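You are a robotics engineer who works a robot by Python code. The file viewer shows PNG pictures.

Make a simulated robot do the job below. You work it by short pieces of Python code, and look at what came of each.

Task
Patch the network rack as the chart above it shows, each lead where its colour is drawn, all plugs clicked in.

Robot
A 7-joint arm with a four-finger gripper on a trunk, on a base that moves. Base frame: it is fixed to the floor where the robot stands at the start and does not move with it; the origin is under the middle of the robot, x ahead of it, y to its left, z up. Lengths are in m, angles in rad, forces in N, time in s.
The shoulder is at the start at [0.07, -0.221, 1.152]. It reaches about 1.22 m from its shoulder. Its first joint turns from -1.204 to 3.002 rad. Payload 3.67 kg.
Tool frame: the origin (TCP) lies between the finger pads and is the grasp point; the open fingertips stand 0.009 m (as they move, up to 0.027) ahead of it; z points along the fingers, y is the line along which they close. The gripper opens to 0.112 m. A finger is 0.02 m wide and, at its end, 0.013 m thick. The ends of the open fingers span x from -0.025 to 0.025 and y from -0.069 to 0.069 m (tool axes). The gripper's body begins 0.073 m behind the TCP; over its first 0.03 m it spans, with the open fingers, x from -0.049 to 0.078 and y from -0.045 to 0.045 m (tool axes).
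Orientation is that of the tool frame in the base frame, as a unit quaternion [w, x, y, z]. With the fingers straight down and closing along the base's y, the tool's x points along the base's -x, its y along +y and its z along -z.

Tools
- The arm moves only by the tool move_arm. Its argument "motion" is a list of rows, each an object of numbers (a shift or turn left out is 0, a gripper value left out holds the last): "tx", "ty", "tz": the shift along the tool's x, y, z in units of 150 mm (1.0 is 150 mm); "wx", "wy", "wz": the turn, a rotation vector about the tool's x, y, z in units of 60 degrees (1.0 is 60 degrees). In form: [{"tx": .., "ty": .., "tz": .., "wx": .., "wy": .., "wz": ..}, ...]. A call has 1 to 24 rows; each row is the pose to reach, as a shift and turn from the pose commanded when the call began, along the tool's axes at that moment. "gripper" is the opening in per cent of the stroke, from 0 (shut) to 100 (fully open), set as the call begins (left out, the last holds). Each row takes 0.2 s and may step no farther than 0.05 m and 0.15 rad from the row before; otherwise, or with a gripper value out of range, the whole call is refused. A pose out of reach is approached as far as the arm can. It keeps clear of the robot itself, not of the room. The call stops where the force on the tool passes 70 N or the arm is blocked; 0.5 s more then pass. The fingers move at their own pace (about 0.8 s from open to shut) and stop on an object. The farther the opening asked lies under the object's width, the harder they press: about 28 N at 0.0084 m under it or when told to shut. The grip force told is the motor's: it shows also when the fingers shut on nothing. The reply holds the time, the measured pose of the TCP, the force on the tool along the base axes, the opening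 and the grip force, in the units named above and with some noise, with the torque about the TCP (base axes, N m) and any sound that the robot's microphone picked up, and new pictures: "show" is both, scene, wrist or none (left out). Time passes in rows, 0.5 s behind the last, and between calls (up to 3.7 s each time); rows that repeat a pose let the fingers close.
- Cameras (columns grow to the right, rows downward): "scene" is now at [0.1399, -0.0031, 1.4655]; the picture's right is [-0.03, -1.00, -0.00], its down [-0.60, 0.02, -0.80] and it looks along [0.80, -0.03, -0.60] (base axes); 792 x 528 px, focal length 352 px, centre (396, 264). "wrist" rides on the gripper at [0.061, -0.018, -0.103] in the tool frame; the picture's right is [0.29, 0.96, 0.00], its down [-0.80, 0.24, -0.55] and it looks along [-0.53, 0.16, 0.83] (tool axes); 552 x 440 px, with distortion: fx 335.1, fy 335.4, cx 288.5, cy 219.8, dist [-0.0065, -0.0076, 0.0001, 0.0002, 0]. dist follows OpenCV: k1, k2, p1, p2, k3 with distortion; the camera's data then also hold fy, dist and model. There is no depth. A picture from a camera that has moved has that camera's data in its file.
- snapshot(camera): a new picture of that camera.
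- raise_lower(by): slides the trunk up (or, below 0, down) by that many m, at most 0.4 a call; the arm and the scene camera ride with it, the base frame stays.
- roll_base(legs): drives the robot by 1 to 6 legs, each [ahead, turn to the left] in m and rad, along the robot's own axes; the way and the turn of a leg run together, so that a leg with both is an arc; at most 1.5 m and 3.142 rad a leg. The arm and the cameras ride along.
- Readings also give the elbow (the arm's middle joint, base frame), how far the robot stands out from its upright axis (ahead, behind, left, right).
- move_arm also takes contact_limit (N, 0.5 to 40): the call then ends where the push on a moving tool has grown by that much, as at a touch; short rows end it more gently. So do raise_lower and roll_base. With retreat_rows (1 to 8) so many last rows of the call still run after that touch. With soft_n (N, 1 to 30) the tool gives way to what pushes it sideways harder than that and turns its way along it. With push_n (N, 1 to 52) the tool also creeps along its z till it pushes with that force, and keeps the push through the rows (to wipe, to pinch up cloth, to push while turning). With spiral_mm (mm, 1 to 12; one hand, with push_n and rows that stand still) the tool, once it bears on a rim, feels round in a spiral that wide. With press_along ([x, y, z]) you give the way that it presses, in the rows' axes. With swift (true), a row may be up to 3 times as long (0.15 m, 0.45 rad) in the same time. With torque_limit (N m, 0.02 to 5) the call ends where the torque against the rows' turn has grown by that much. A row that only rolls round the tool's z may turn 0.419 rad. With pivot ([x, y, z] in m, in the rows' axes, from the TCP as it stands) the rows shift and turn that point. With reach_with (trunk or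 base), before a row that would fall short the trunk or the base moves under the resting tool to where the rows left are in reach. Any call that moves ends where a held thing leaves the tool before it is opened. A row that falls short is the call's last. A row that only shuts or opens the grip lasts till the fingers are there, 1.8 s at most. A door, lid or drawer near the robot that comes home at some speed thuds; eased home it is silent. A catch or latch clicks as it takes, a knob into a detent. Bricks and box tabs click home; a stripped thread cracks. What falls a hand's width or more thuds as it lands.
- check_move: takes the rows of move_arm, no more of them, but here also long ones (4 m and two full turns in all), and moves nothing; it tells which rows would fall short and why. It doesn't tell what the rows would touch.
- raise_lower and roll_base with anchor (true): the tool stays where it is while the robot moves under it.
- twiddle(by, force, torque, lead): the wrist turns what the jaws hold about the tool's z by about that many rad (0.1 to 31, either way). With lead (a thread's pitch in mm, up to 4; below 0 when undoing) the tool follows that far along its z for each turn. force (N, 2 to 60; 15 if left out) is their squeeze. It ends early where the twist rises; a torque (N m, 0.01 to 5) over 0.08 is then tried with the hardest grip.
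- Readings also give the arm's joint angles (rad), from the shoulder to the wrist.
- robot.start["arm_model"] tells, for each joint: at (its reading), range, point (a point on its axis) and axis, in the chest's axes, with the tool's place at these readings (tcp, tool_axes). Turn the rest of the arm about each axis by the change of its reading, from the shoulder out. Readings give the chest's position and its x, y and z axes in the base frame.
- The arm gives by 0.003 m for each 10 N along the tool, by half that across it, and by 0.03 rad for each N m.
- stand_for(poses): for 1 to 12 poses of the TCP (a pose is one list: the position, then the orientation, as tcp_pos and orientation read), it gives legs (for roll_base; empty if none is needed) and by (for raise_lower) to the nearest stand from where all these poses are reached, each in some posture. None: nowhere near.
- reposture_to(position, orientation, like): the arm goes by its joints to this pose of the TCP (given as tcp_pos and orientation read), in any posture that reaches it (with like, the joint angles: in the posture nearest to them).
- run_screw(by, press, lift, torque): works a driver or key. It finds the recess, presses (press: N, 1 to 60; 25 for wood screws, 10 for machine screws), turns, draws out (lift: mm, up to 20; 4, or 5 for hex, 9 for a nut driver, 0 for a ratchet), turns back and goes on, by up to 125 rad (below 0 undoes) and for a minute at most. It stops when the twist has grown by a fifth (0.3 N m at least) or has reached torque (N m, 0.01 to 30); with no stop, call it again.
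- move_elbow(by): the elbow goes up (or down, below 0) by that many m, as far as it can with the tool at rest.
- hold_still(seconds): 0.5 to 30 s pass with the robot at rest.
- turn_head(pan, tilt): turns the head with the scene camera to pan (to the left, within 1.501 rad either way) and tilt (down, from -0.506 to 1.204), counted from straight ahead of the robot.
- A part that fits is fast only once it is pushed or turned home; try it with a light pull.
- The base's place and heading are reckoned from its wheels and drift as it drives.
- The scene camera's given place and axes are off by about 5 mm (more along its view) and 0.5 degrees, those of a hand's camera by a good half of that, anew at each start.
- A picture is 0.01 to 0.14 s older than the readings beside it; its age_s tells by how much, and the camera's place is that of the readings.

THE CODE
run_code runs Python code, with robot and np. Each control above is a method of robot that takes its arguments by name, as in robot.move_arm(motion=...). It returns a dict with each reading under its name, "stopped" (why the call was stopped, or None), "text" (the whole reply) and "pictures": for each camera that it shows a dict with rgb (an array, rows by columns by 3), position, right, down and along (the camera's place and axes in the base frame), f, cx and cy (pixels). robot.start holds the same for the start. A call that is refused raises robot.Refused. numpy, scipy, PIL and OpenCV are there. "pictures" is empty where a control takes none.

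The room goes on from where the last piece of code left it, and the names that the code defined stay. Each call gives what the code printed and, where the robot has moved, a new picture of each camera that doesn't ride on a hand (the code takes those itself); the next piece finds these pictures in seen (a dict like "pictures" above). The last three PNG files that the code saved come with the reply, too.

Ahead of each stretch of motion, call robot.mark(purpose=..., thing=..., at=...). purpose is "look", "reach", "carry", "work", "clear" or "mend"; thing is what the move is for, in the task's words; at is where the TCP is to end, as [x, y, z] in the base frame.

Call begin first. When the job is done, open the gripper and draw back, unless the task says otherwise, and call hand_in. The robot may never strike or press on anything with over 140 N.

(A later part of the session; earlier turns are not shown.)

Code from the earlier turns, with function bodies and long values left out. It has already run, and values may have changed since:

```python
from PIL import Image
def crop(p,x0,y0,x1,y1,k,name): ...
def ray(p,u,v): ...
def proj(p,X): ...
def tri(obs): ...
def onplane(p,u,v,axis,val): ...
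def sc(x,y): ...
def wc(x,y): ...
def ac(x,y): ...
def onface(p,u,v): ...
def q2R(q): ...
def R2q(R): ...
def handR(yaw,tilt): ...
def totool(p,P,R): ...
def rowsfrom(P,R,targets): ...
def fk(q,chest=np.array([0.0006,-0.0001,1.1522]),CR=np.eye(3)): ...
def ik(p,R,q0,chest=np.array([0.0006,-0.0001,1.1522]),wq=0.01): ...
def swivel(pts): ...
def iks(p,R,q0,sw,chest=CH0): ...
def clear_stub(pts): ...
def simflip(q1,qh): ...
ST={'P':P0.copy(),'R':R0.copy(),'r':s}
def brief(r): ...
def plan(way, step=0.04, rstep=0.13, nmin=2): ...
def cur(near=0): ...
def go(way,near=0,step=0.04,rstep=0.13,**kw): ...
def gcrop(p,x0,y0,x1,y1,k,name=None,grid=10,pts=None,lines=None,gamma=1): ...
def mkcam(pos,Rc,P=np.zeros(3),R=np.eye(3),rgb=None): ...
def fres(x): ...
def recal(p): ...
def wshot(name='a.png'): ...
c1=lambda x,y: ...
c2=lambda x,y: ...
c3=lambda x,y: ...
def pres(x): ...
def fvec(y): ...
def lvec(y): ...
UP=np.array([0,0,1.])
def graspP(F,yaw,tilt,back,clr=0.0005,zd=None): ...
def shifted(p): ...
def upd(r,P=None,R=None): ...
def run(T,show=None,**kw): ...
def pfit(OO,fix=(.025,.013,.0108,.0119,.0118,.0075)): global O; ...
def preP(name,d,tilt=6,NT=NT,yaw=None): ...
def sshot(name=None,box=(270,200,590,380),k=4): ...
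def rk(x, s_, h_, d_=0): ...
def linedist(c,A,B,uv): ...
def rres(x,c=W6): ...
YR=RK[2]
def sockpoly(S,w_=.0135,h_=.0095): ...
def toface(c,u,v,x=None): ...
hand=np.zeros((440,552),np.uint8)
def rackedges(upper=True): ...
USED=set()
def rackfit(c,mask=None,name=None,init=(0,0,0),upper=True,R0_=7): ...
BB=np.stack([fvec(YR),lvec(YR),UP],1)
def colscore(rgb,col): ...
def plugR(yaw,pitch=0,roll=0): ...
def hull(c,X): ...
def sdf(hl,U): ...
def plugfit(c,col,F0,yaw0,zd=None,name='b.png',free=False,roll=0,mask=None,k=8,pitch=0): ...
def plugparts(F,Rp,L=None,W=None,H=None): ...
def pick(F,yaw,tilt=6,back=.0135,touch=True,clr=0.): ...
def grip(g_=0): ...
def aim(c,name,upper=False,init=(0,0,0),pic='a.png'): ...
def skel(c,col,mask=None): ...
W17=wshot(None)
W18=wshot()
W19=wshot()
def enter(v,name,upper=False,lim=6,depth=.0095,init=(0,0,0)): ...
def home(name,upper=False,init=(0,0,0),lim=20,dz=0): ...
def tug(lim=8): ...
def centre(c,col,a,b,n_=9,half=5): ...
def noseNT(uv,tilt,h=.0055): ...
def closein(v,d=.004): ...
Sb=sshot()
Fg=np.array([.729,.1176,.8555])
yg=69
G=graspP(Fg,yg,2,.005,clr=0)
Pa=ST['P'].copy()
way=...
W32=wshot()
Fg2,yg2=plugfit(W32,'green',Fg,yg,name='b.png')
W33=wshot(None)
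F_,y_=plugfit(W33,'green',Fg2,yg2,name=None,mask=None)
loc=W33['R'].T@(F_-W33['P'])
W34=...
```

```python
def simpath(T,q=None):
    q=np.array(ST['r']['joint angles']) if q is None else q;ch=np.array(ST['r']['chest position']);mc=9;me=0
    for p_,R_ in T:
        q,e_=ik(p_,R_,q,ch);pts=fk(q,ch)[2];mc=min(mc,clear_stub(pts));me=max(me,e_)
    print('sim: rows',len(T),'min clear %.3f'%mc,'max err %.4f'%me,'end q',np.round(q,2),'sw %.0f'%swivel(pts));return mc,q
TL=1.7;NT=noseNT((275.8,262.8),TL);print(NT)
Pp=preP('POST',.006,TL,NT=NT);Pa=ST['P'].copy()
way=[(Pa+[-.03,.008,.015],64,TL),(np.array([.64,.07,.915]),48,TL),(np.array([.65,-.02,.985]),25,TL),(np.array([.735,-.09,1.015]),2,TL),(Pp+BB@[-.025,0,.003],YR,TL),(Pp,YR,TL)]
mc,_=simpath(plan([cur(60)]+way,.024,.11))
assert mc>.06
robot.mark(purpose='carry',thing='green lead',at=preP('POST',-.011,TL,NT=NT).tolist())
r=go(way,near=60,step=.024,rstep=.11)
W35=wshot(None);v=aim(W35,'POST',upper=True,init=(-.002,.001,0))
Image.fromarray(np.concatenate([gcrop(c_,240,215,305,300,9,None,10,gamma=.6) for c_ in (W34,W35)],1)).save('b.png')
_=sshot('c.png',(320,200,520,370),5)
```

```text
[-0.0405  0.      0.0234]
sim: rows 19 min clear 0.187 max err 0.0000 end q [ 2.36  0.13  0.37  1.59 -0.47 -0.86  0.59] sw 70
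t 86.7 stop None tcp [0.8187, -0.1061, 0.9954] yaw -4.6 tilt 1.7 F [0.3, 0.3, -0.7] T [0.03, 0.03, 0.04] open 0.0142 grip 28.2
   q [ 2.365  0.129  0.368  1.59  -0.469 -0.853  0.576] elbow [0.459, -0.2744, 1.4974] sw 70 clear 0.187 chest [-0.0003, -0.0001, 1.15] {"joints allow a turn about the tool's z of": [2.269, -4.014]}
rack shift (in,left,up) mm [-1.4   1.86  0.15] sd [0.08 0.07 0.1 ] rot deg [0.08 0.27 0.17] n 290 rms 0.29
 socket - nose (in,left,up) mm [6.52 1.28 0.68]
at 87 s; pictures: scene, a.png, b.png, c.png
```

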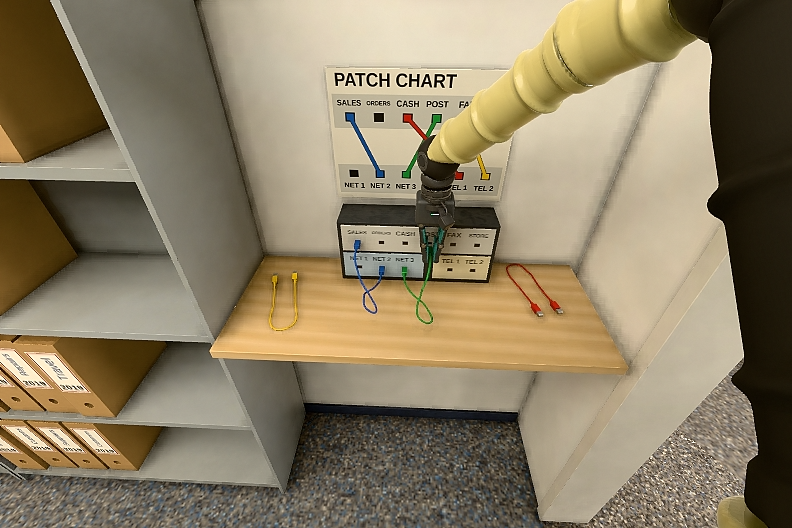

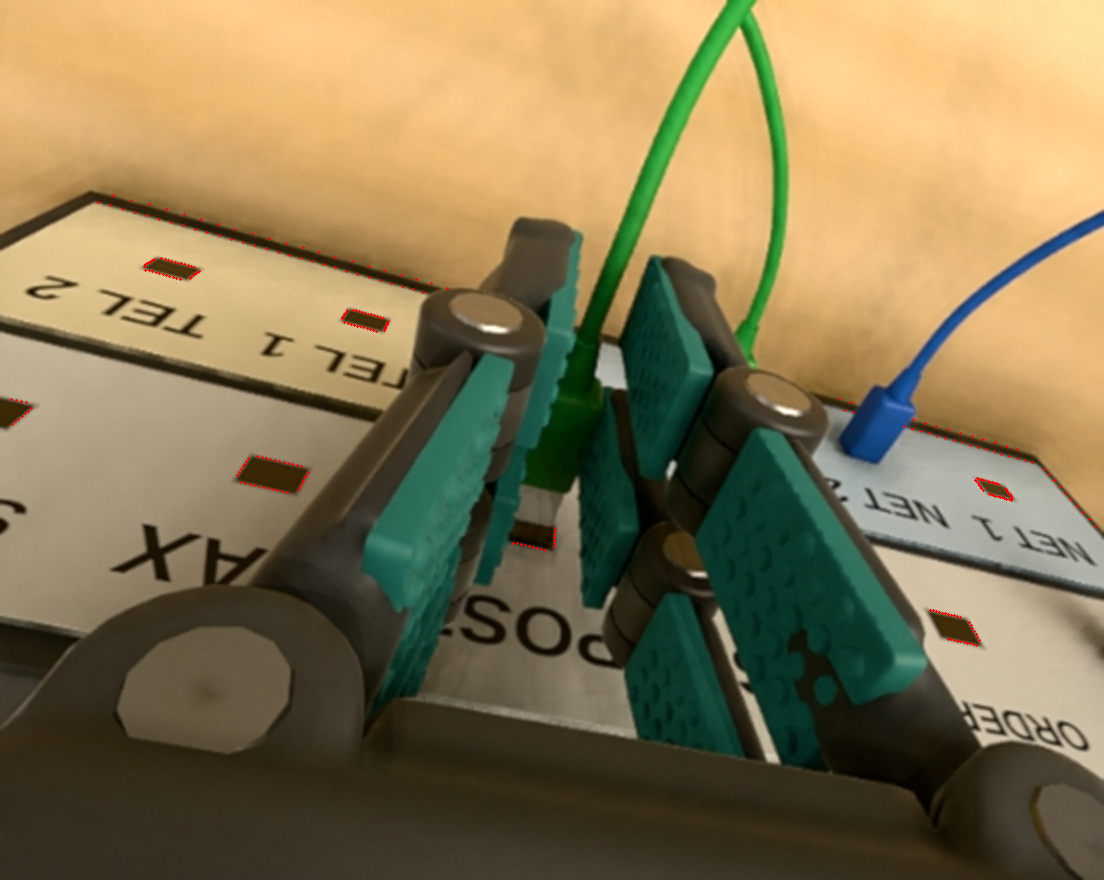

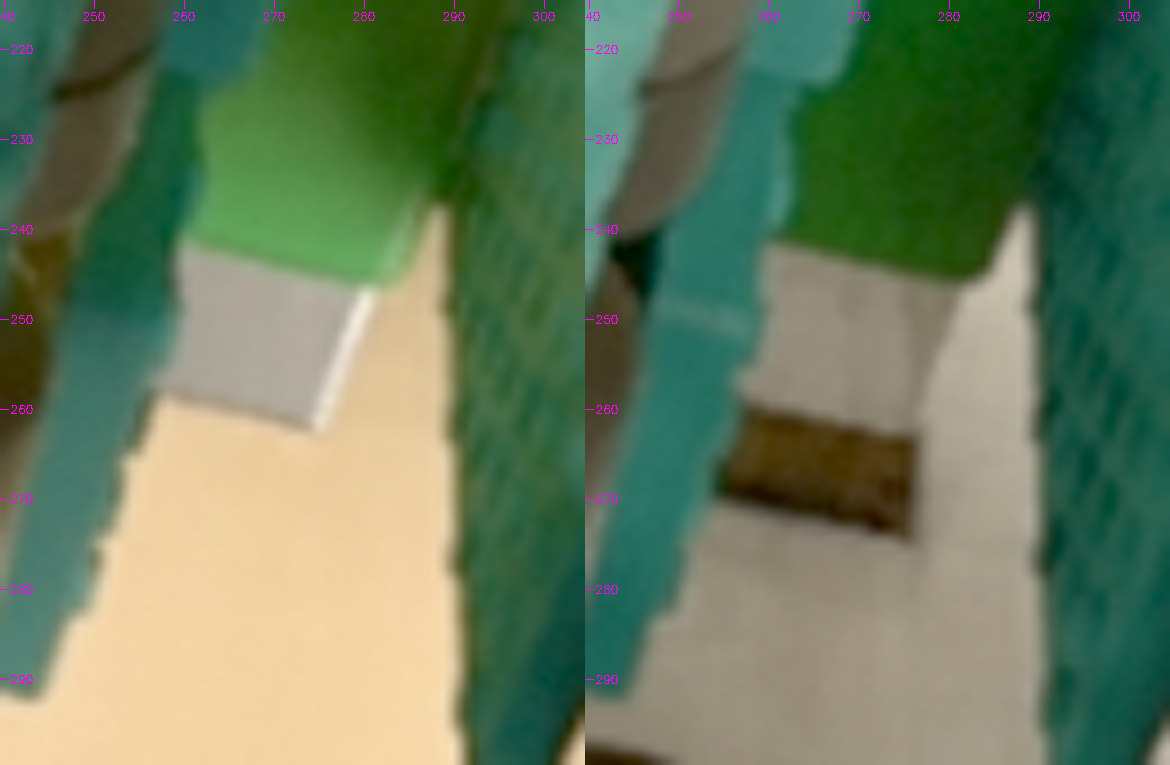

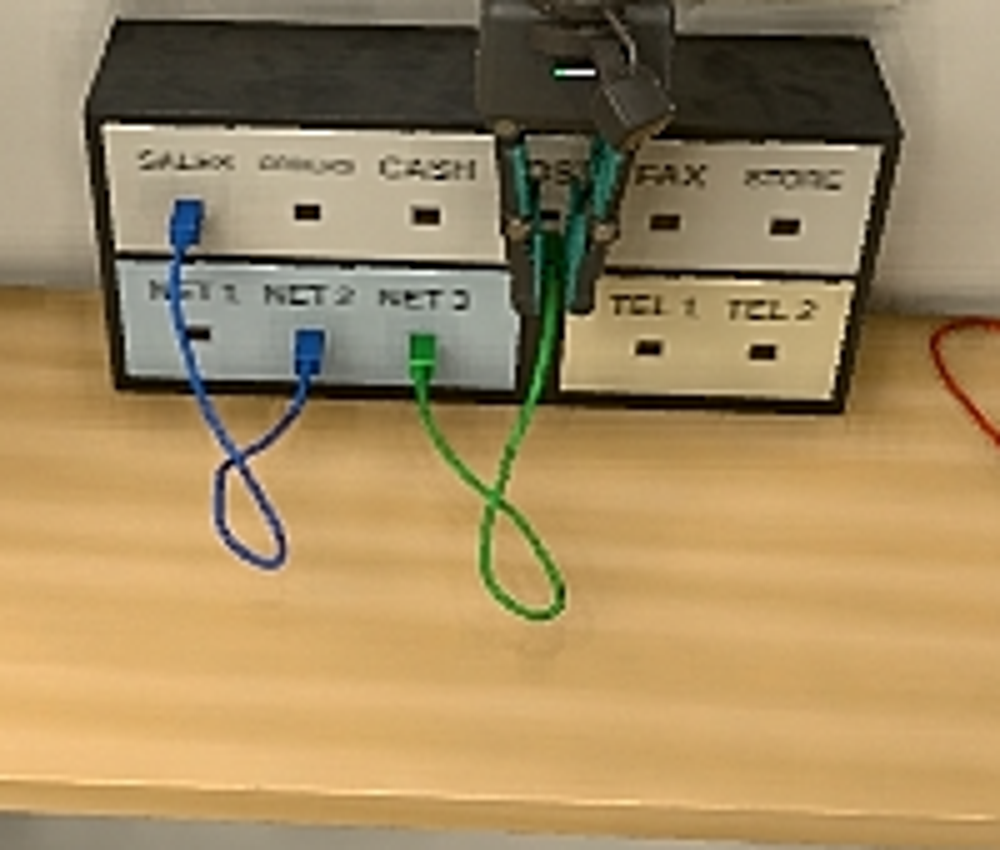

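```python
NT=noseNT((276.4,263.1),TL);ini=(-.0014,.0018,0)
v=aim(W35,'POST',upper=True,init=ini,pic=None)
robot.mark(purpose='work',thing='green lead into POST',at=(ST['P']+BB@[v[0]+.011,v[1],v[2]]).tolist())
v1,W36,r=enter(v,'POST',upper=True,init=ini);ims=[W36]
if v1[0]<-.003:
    v2,W37,r=home('POST',upper=True,init=ini);ims.append(W37)
    if r.get('heard')=='snap':
        r=tug();ims.append(wshot(None))
Image.fromarray(np.concatenate([gcrop(c_,240,215,300,290,8,None,10,gamma=.6) for c_ in ims],1)).save('b.png')
```

```text
rack shift (in,left,up) mm [-1.4   1.85  0.15] sd [0.08 0.07 0.1 ] rot deg [0.08 0.27 0.18] n 290 rms 0.29
 socket - nose (in,left,up) mm [6.43 0.95 0.67]
t 88.4 stop stopped in row 6: the force on the tool changed by as much as was asked; the commanded pose now lies on the row's line, as far along as the tool got tcp [0.8252, -0.1061, 0.9971] yaw -4.6 tilt 1.8 F [-0.6, -0.3, 0.5] T [0.0, -0.01, 0.02] open 0.0139 grip 28.2
   q [ 2.358  0.126  0.37   1.571 -0.466 -0.86   0.569] elbow [0.4625, -0.2759, 1.4932] sw 70 clear 0.187 chest [-0.0004, -0.0001, 1.1499] {"joints allow a turn about the tool's z of": [2.269, -4.014], 'stopped in row 6': "the force on the tool changed by as much as was asked; the commanded pose now lies on the row's line, as far along as the tool got"}
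rack shift (in,left,up) mm [-1.3   1.59  1.37] sd [0.07 0.08 0.1 ] rot deg [0.07 0.27 0.14] n 298 rms 0.29
 socket - nose (in,left,up) mm [-0.    0.13  0.12]
at 88 s; pictures: scene, a.png, b.png
```

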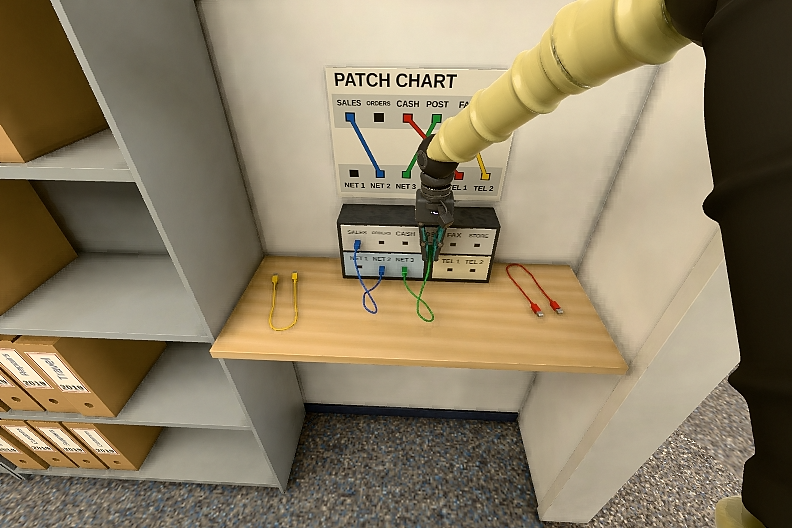

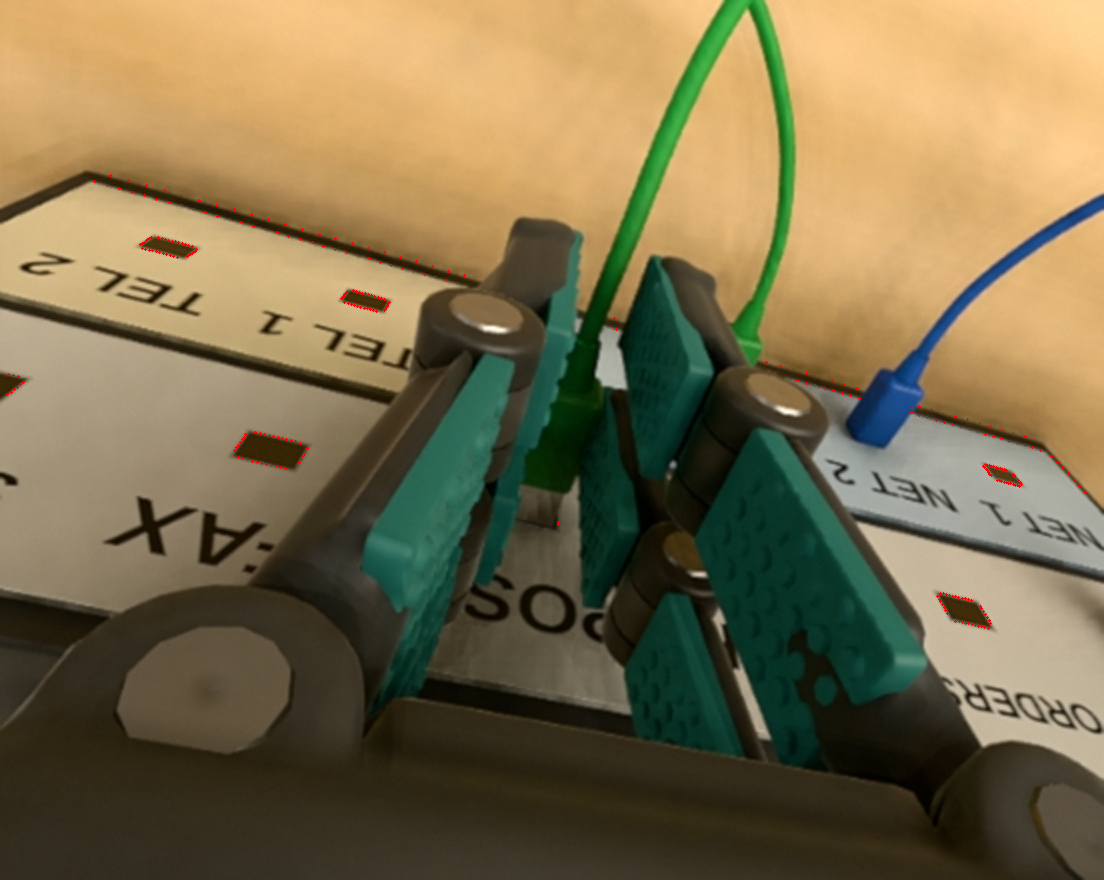

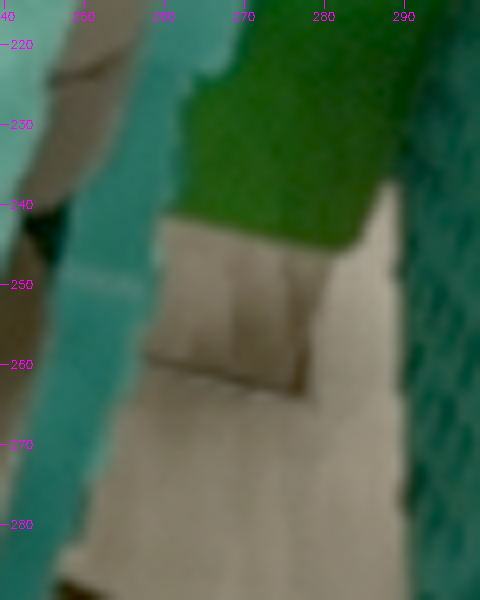

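```python
Pa=ST['P'].copy();Ra=ST['R']
r=run([(Pa+BB@[a,.0004,.0006],Ra) for a in (0,.0012,.0026,.004,.0056,.0072,.0088,.0104)],contact_limit=8)
W37=wshot(None);v1=aim(W37,'POST',upper=True,init=ini);ims=[W37]
if v1[0]<-.003:
    v2,W38,r=home('POST',upper=True,init=ini);ims.append(W38)
    if r.get('heard')=='snap':
        r=tug();ims.append(wshot(None))
Image.fromarray(np.concatenate([gcrop(c_,240,215,300,290,8,None,10,gamma=.6) for c_ in ims],1)).save('b.png')
```

```text
t 90.8 stop stopped in row 8: the force on the tool changed by as much as was asked; the commanded pose now lies on the row's line, as far along as the tool got tcp [0.8323, -0.105, 0.9963] yaw -4.6 tilt 1.8 F [-2.1, 0.1, 0.9] T [0.04, 0.0, -0.01] open 0.0139 grip 27.6
   q [ 2.347  0.124  0.37   1.552 -0.463 -0.871  0.562] elbow [0.4635, -0.2717, 1.4898] sw 70 clear 0.187 chest [-0.0005, -0.0001, 1.1499] {"joints allow a turn about the tool's z of": [2.269, -4.014], 'stopped in row 8': "the force on the tool changed by as much as was asked; the commanded pose now lies on the row's line, as far along as the tool got"}
rack shift (in,left,up) mm [-0.48  2.62  0.52] sd [0.08 0.08 0.11] rot deg [0.04 0.23 0.11] n 296 rms 0.29
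 socket - nose (in,left,up) mm [-6.16 -0.55  0.07]
t 93.2 stop stopped in row 9: the force on the tool changed by as much as was asked; the commanded pose now lies on the row's line, as far along as the tool got tcp [0.8371, -0.1067, 0.997] yaw -4.7 tilt 1.3 F [-5.7, 0.2, 1.8] T [-0.02, 0.03, 0.02] open 0.0139 grip 27.9
   q [ 2.337  0.12   0.37   1.527 -0.454 -0.894  0.553] elbow [0.4677, -0.2704, 1.4811] sw 70 clear 0.188 chest [-0.0007, -0.0001, 1.15] {"joints allow a turn about the tool's z of": [2.269, -4.014], 'heard': 'snap', 'stopped in row 9': "the force on the tool changed by as much as was asked; the commanded pose now lies on the row's line, as far along as the tool got"}
rack shift (in,left,up) mm [-1.07  1.09  0.91] sd [0.08 0.09 0.11] rot deg [0.12 0.19 0.14] n 293 rms 0.30
 socket - nose (in,left,up) mm [-11.45  -0.67   0.16]
t 95.4 stop stopped in row 8: the force on the tool changed by as much as was asked; the commanded pose now lies on the row's line, as far along as the tool got tcp [0.8354, -0.1045, 0.9965] yaw -4.6 tilt 2.3 F [3.2, 0.5, -0.9] T [0.04, 0.05, 0.05] open 0.0139 grip 28.0
   q [ 2.346  0.12   0.367  1.543 -0.459 -0.867  0.557] elbow [0.4625, -0.2702, 1.4902] sw 70 clear 0.189 chest [-0.0001, -0.0, 1.1499] {"joints allow a turn about the tool's z of": [2.269, -4.014], 'stopped in row 8': "the force on the tool changed by as much as was asked; the commanded pose now lies on the row's line, as far along as the tool got"}
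tug moved [-1.9  2.  -0.5] held
at 95 s; pictures: scene, a.png, b.png
```

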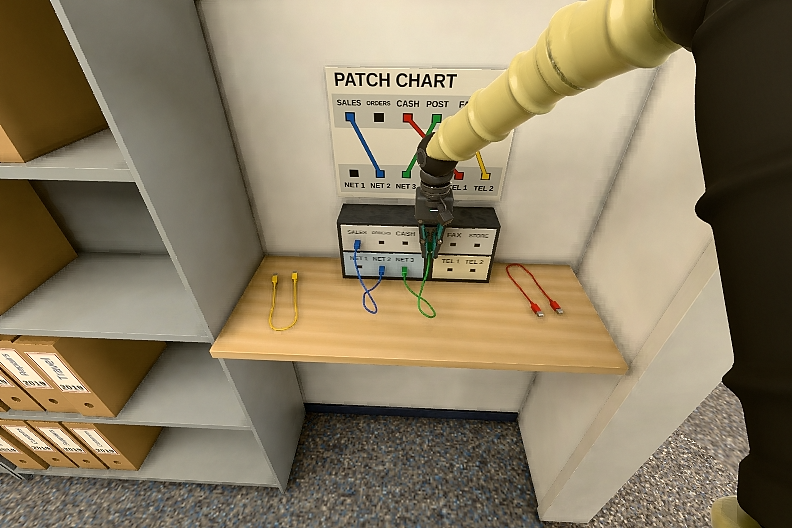

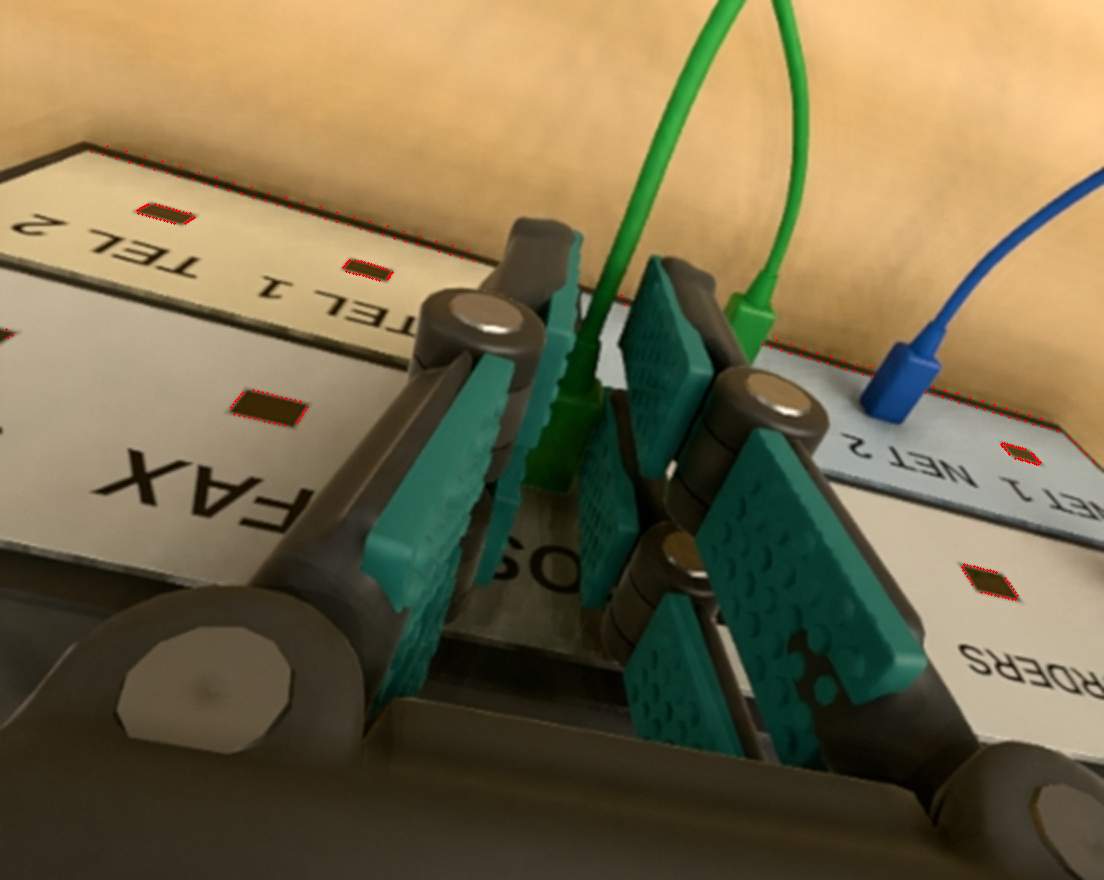

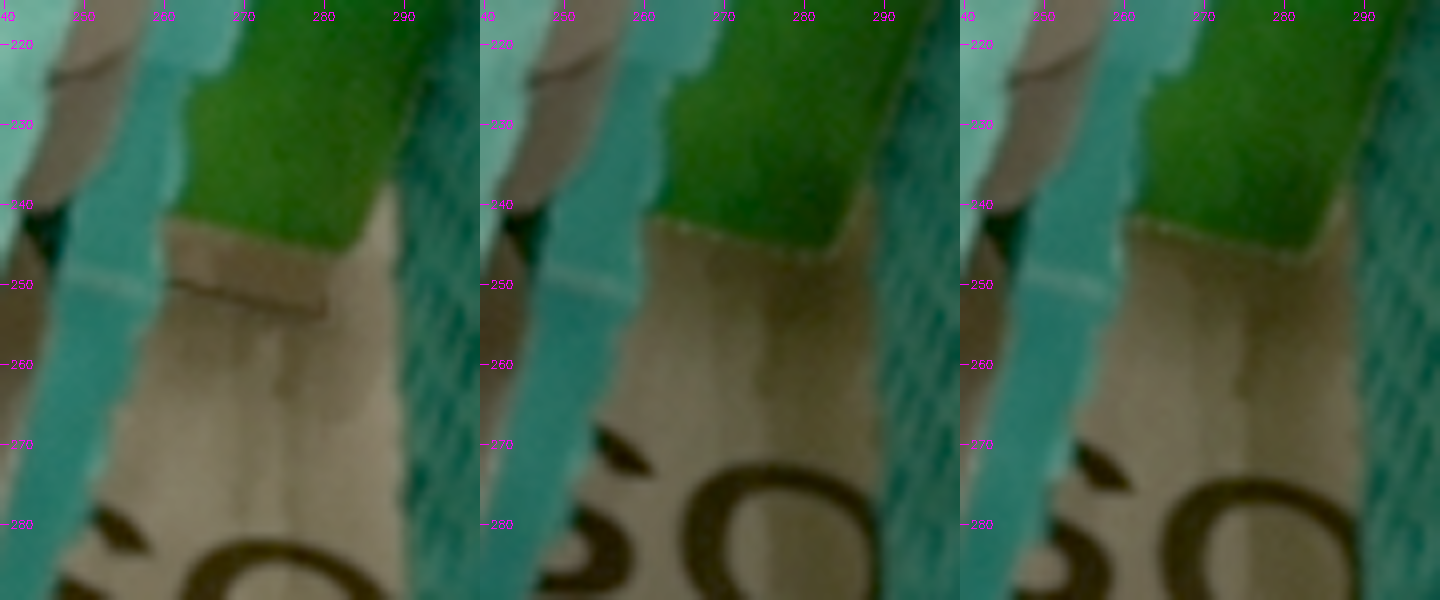

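```python
USED.add('POST')
Fr1,yr1=plugfit(W19,'red',(.74,-.366),-170,name='a.png')
Fr,yr=plugfit(W19,'red',(.747,-.417),-170,name=None)
Fr,yr=plugfit(W18,'red',Fr,yr,name='b.png',mask=hand)
G=graspP(Fr,yr,6,.013,clr=0);print(G)
Pa=ST['P'].copy()
way=[(Pa+BB@[-.014,0,.026],YR,2),(np.array([.785,-.22,1.02]),-60,4),(np.array([.785,-.36,.98]),-130,6),(G+[0,0.005,.055],yr+7,6),(G+[0,0,.028],yr,6)]
T=plan([cur(0)]+way,.03,.14);mc,q=simpath(T)
mc,q=simpath([(G,handR(yr,6))],q)
print(fk(q)[2])
way2=[(G+[-.04,-.006,.012],yr+2,6),(np.array([.685,-.425,.91]),-155,6),(np.array([.70,-.42,.925]),-120,6),(np.array([.76,-.37,.93]),-80,6),(np.array([.785,-.27,.93]),-40,6),(preP('TEL1',.03,6,NT=np.array([-.0486,0,.0292])),-7,6)]
simpath(plan([(G,yr,6)]+way2,.024,.11),q)
```

```text
red front [ 0.7353 -0.3676  0.8555] yaw -170.5 rms 0.086
red front [ 0.7426 -0.4184  0.8555] yaw -170.6 rms 0.077
red front [ 0.7429 -0.4196  0.8555] yaw -171.7 rms 0.074
[ 0.7831 -0.4137  0.8795]
sim: rows 23 min clear 0.070 max err 0.0000 end q [ 2.24 -0.03 -0.41  1.57  0.4  -0.86  2.46] sw 109
sim: rows 1 min clear 0.070 max err 0.0000 end q [ 2.2  -0.02 -0.4   1.56  0.41 -0.83  2.45] sw 109
[[ 0.0704 -0.1362  1.1523]
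 [ 0.0704 -0.2215  1.1523]
 [ 0.1962 -0.2179  1.2444]
 [ 0.5101 -0.2239  1.4322]
 [ 0.625  -0.283   1.3414]
 [ 0.8066 -0.4104  1.1021]
 [ 0.801  -0.4113  1.0474]]
sim: rows 30 min clear 0.057 max err 0.0000 end q [ 2.36  0.15  0.26  1.77 -0.58 -0.59  0.68] sw 73
at 95 s; pictures: a.png, b.png
```

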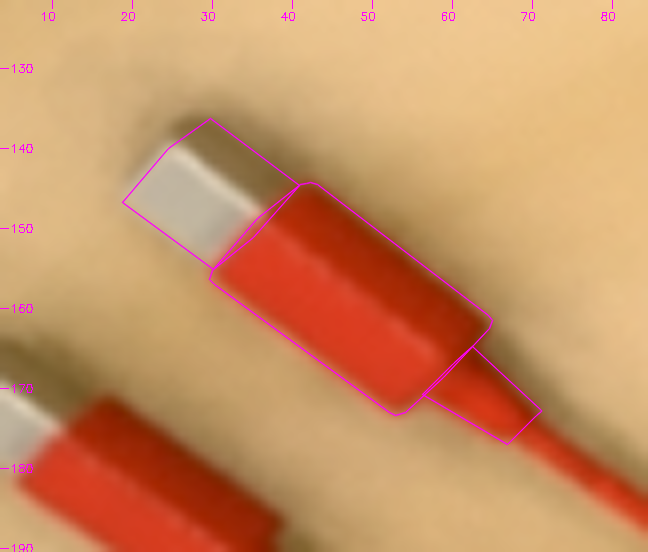

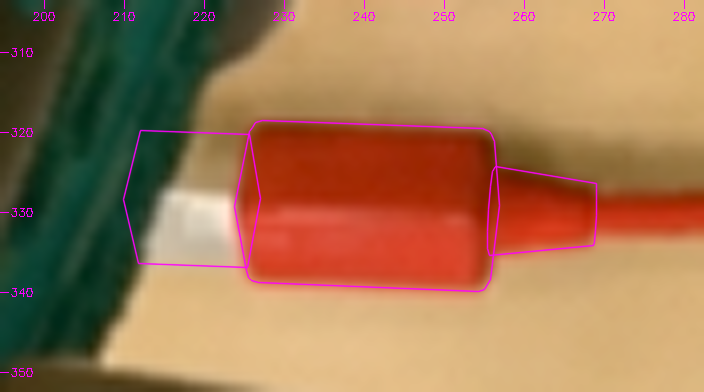

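```python
print('wall line',onplane(W19,0,236,2,.85),onplane(W19,77,298,2,.85))
robot.mark(purpose='clear',thing='green lead',at=(Pa+BB@[-.014,0,.026]).tolist())
r=grip(28)
robot.mark(purpose='reach',thing='red lead',at=G.tolist())
r=go(way,step=.03,rstep=.14)
W39=wshot()
Fr2,yr2=plugfit(W39,'red',Fr,yr,name='b.png')
```

```text
wall line [ 0.7904 -0.5188  0.85  ] [ 0.918  -0.5325  0.85  ]
t 96.0 stop None tcp [0.8355, -0.105, 0.9962] yaw -5.1 tilt 1.7 F [0.8, 0.2, 0.6] T [0.02, 0.01, -0.02] open 0.0315 grip 0.1
   q [ 2.34   0.12   0.367  1.536 -0.452 -0.88   0.559] elbow [0.464, -0.2719, 1.49] sw 70 clear 0.188 chest [-0.0004, -0.0001, 1.15] {'mean force': [0.51, 0.68, -0.38], "joints allow a turn about the tool's z of": [2.269, -4.014]}
t 101.3 stop None tcp [0.7846, -0.4151, 0.9096] yaw -171.4 tilt 6.2 F [0.1, 0.2, -0.1] T [0.02, 0.0, -0.02] open 0.0315 grip 0.0
   q [ 2.234 -0.04  -0.422  1.566  0.407 -0.864  2.447] elbow [0.5036, -0.2145, 1.4453] sw 110 clear 0.070 chest [-0.0005, -0.0, 1.1499] {"joints allow a turn about the tool's z of": [0.873, -6.283]}
red front [ 0.7432 -0.4214  0.8555] yaw -172.8 rms 0.137
at 101 s; pictures: scene, a.png, b.png
```

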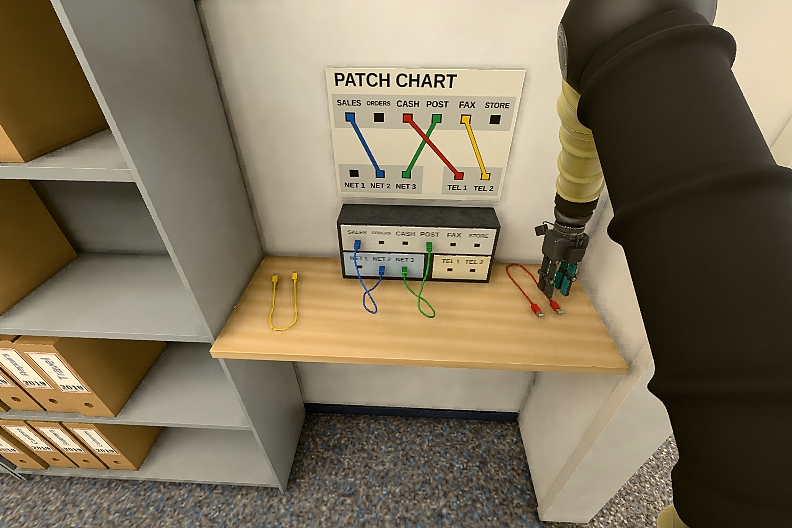

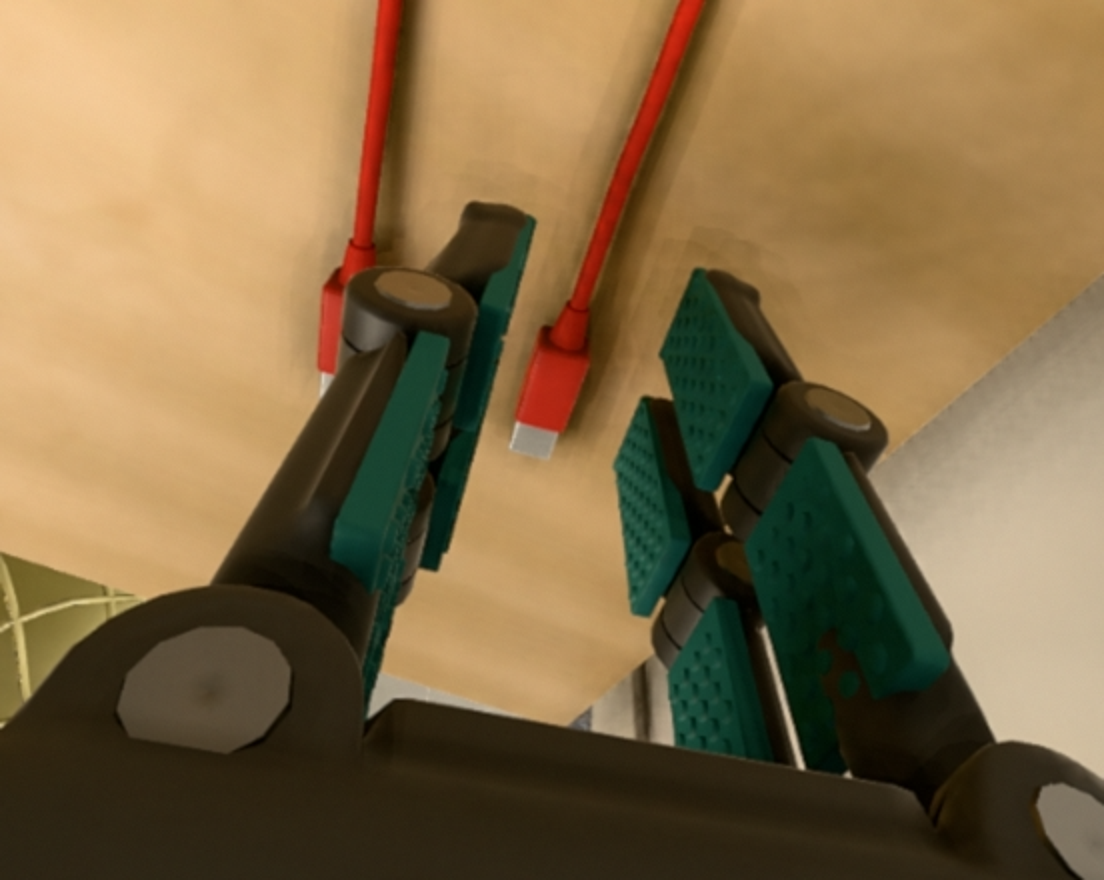

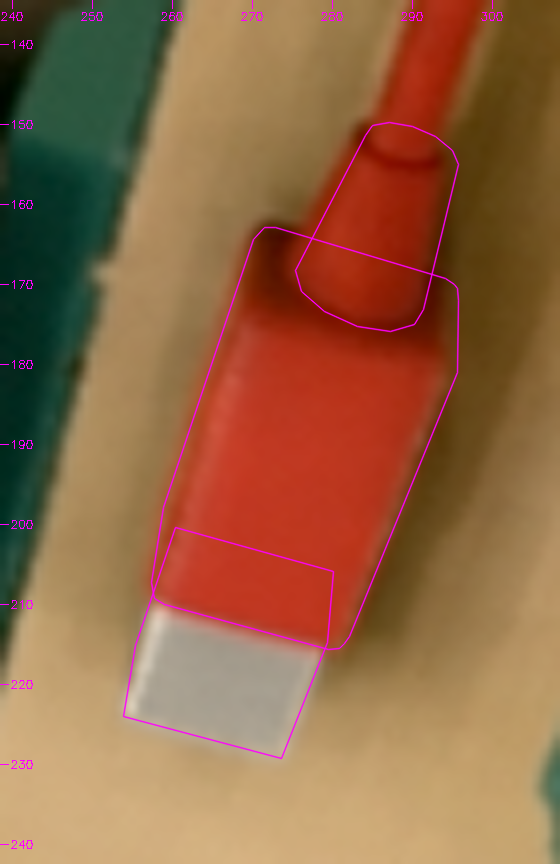

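```python
yr2=-171.7
r=pick(Fr2,yr2,back=.0132)
W40=wshot(None);F_,y_=plugfit(W40,'red',Fr2,yr2,name='c.png')
loc=W40['R'].T@(F_-W40['P']);print('body front in tool',loc)
if abs(loc[0]+.0385)<.0025 and abs(loc[1])<.004:
    r=run([(ST['P']-UP*.0008,ST['R'])],gripper=0);W41=wshot()
    Image.fromarray(np.concatenate([gcrop(c_,240,195,305,285,9,None,10,gamma=.6) for c_ in (W17,W41)],1)).save('b.png')
```

```text
t 103.6 stop stopped in row 7: the force on the tool changed by as much as was asked; the commanded pose now lies on the row's line, as far along as the tool got tcp [0.7845, -0.4163, 0.8793] yaw -171.7 tilt 5.5 F [0.1, 0.0, 1.2] T [0.02, -0.04, 0.0] open 0.0308 grip 0.1
   q [ 2.203 -0.019 -0.405  1.566  0.415 -0.819  2.443] elbow [0.5116, -0.2232, 1.4264] sw 109 clear 0.066 chest [-0.0004, -0.0001, 1.1502] {"joints allow a turn about the tool's z of": [0.873, -6.283], 'stopped in row 7': "the force on the tool changed by as much as was asked; the commanded pose now lies on the row's line, as far along as the tool got"}
G [ 0.7837 -0.4155  0.8795] off [ 0.8 -0.8 -0.2]
red front [ 0.7448 -0.4209  0.8555] yaw -173.4 rms 0.193
body front in tool [-0.0375 -0.0012  0.0275]
t 104.2 stop None tcp [0.7846, -0.4166, 0.8789] yaw -171.7 tilt 5.5 F [-0.3, -0.1, -0.9] T [0.01, -0.02, 0.0] open 0.0146 grip 27.6
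   q [ 2.203 -0.019 -0.405  1.566  0.415 -0.819  2.443] elbow [0.5094, -0.2277, 1.431] sw 109 clear 0.066 chest [-0.0003, -0.0002, 1.1502] {"joints allow a turn about the tool's z of": [0.873, -6.283]}
at 104 s; pictures: scene, c.png, a.png, b.png
```

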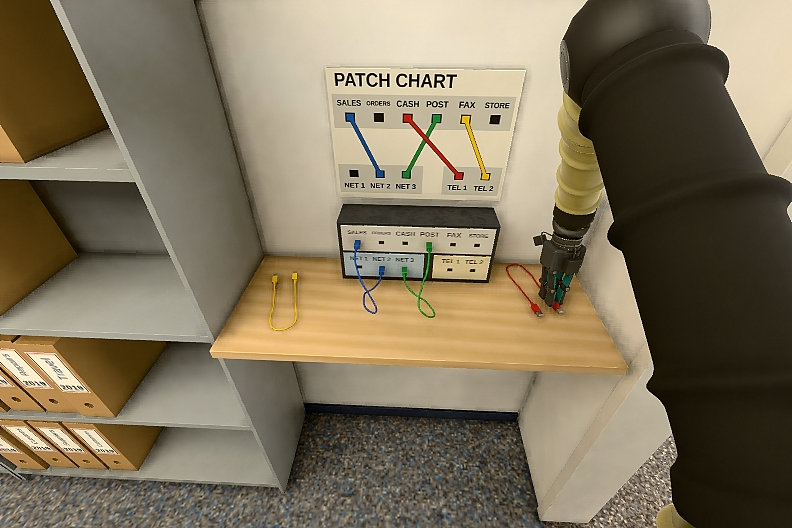

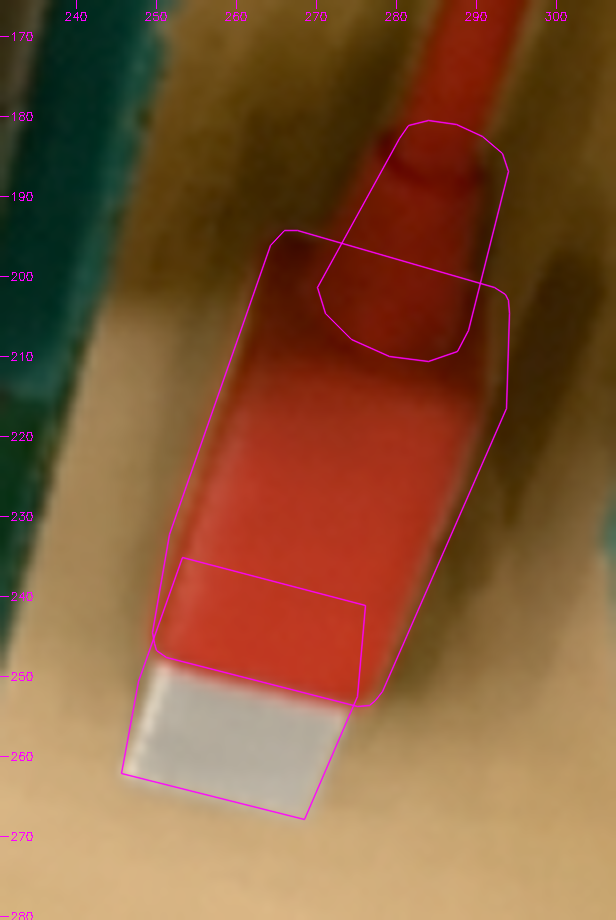

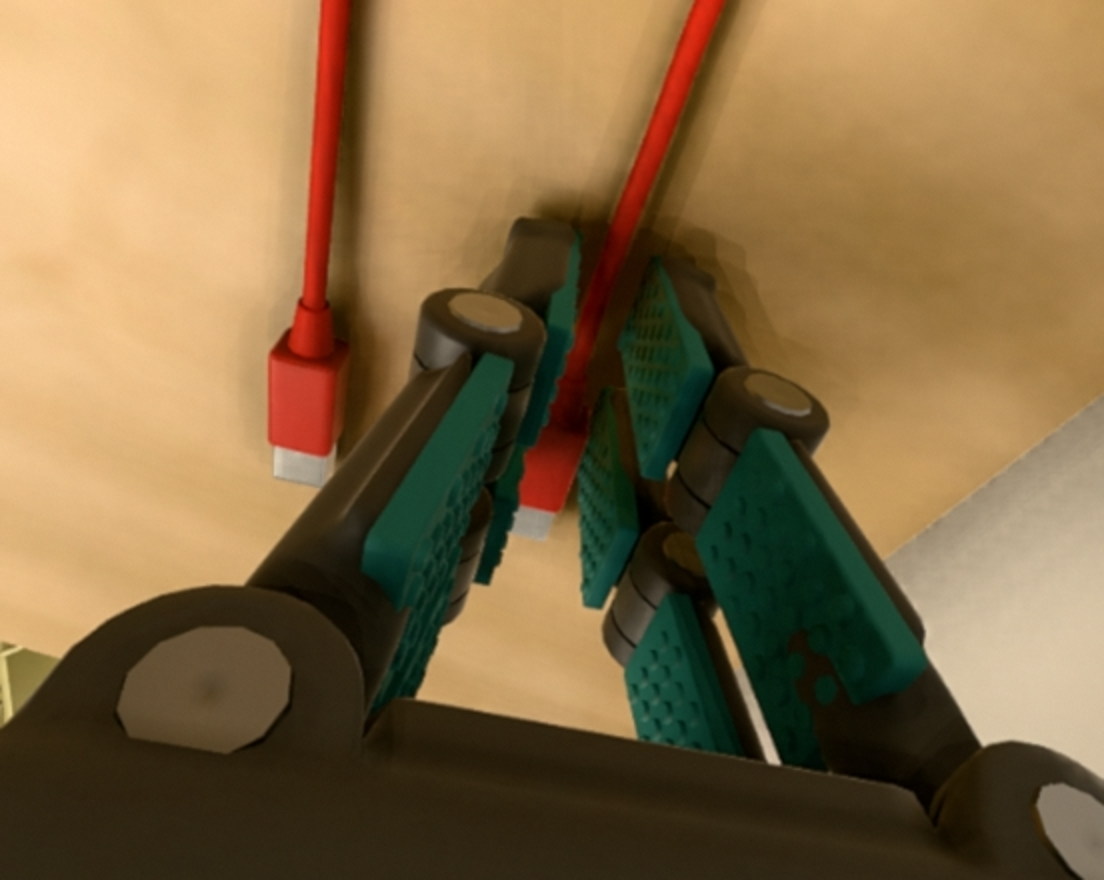

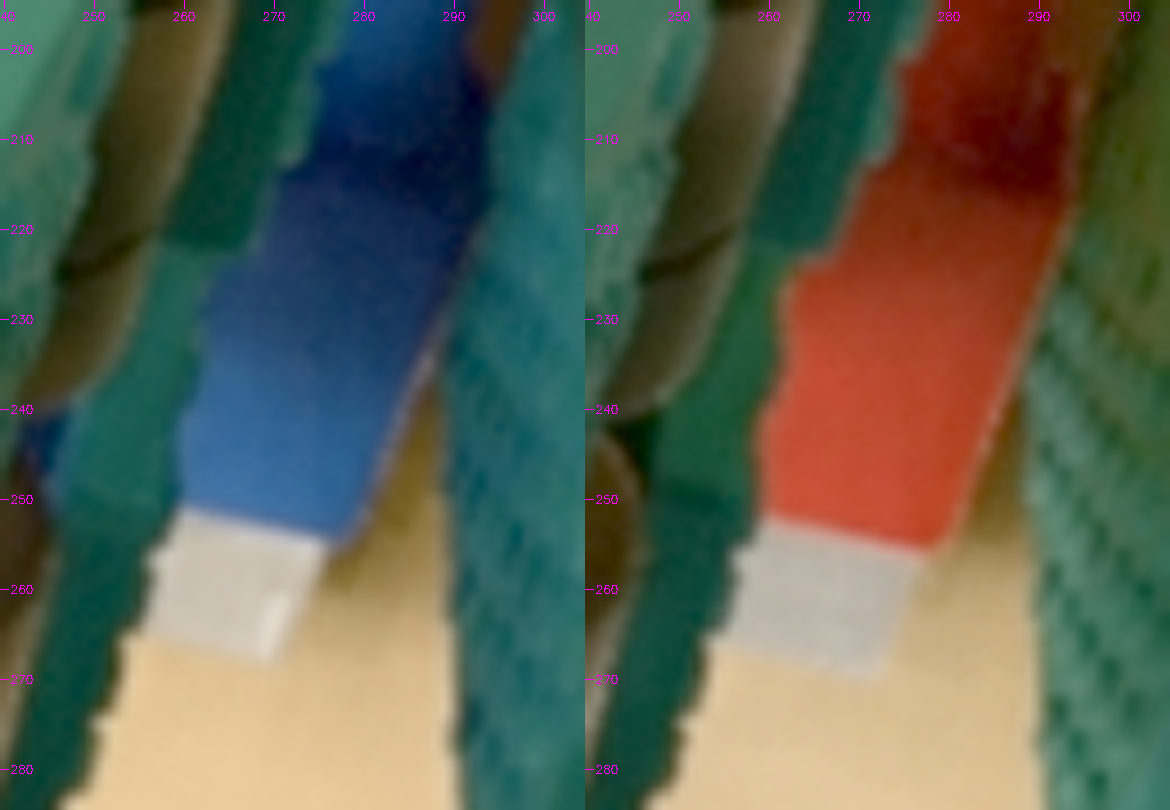

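```python
TL=5.7;NT=noseNT((272.3,270.5),5.5);print(NT)
Pa=ST['P'].copy()
robot.mark(purpose='carry',thing='red lead',at=preP('TEL1',-.011,TL,NT=NT).tolist())
way=[(Pa+[-.04,-.003,.012],-170,TL),(np.array([.685,-.42,.908]),-155,TL),(np.array([.69,-.41,.925]),-120,TL)]
mc,_=simpath(plan([cur(-170)]+way,.02,.1));assert mc>.045
r=go(way,near=-170,step=.02,rstep=.1)
W42=wshot()
_=sshot('c.png',(400,220,640,380),4)
```

```text
[-0.05    0.0008  0.0287]
sim: rows 13 min clear 0.061 max err 0.0000 end q [ 2.44  0.07 -0.28  1.87  0.05 -0.61  1.79] sw 97
t 107.2 stop None tcp [0.6888, -0.4104, 0.925] yaw -120.3 tilt 5.9 F [0.2, 0.0, 0.1] T [0.01, -0.02, 0.0] open 0.0139 grip 27.2
   q [ 2.438  0.063 -0.288  1.871  0.075 -0.609  1.773] elbow [0.429, -0.2653, 1.5269] sw 98 clear 0.081 chest [-0.0002, 0.0002, 1.152] {"joints allow a turn about the tool's z of": [1.745, -5.76]}
at 107 s; pictures: scene, a.png, c.png
```

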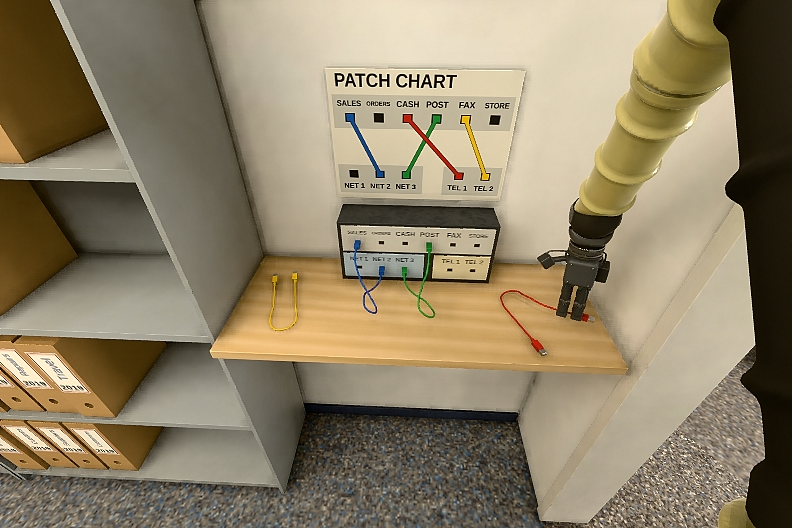

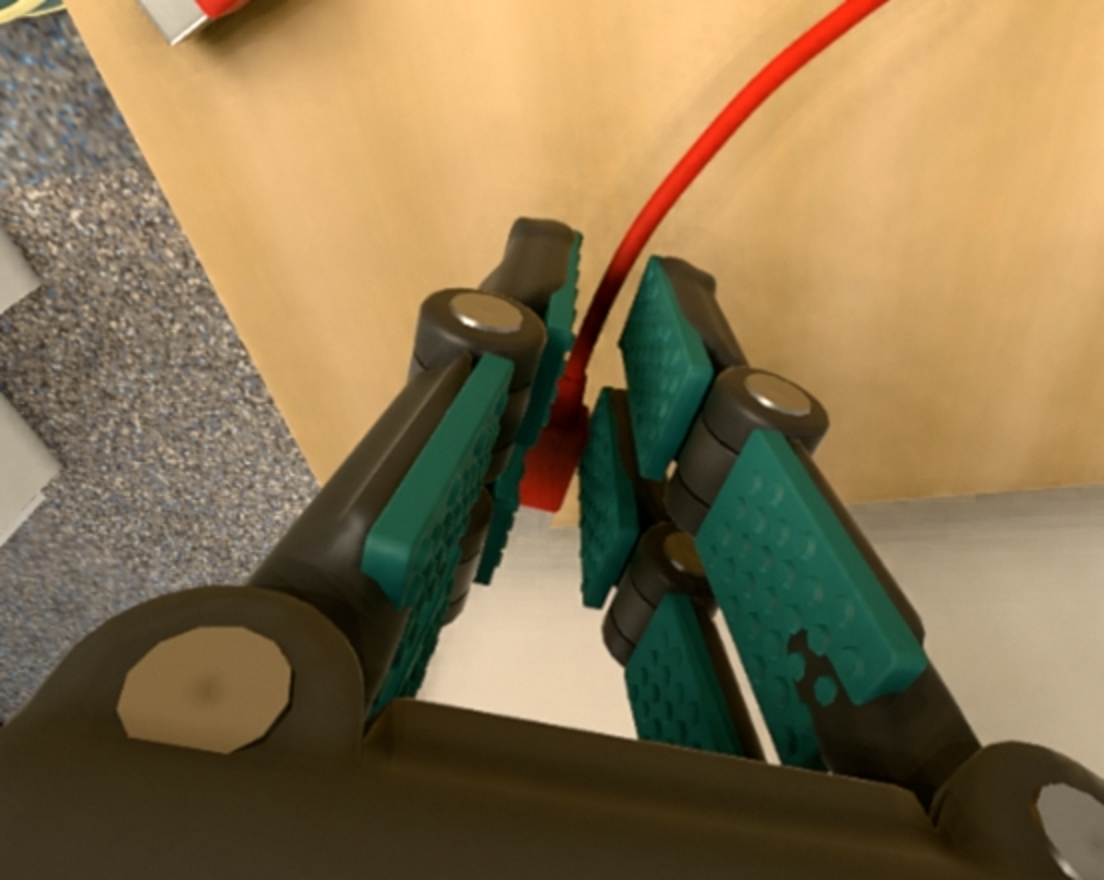

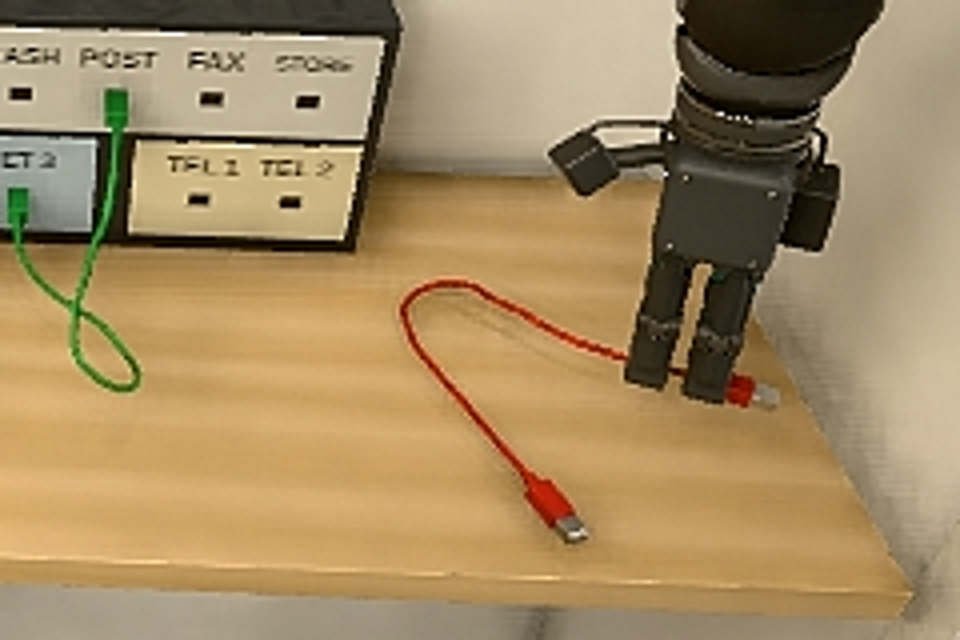

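```python
way=[(np.array([.765,-.40,.93]),-92,TL),(np.array([.785,-.32,.93]),-55,TL)]
mc,_=simpath(plan([cur(-120)]+way,.02,.1));assert mc>.045
r=go(way,near=-120,step=.02,rstep=.1)
W43=wshot()
_=sshot('c.png',(400,220,640,380),4)
```

```text
sim: rows 13 min clear 0.083 max err 0.0000 end q [ 2.39  0.16 -0.01  1.72 -0.31 -0.62  1.09] sw 84
t 110.4 stop None tcp [0.7848, -0.3175, 0.9313] yaw -54.9 tilt 6.0 F [-0.1, -0.6, 0.1] T [-0.03, 0.02, 0.02] open 0.0139 grip 28.3
   q [ 2.398  0.15  -0.009  1.728 -0.318 -0.62   1.1  ] elbow [0.446, -0.2989, 1.5058] sw 84 clear 0.147 chest [-0.0006, -0.0005, 1.15] {"joints allow a turn about the tool's z of": [2.618, -4.712]}
at 110 s; pictures: scene, a.png, c.png
```

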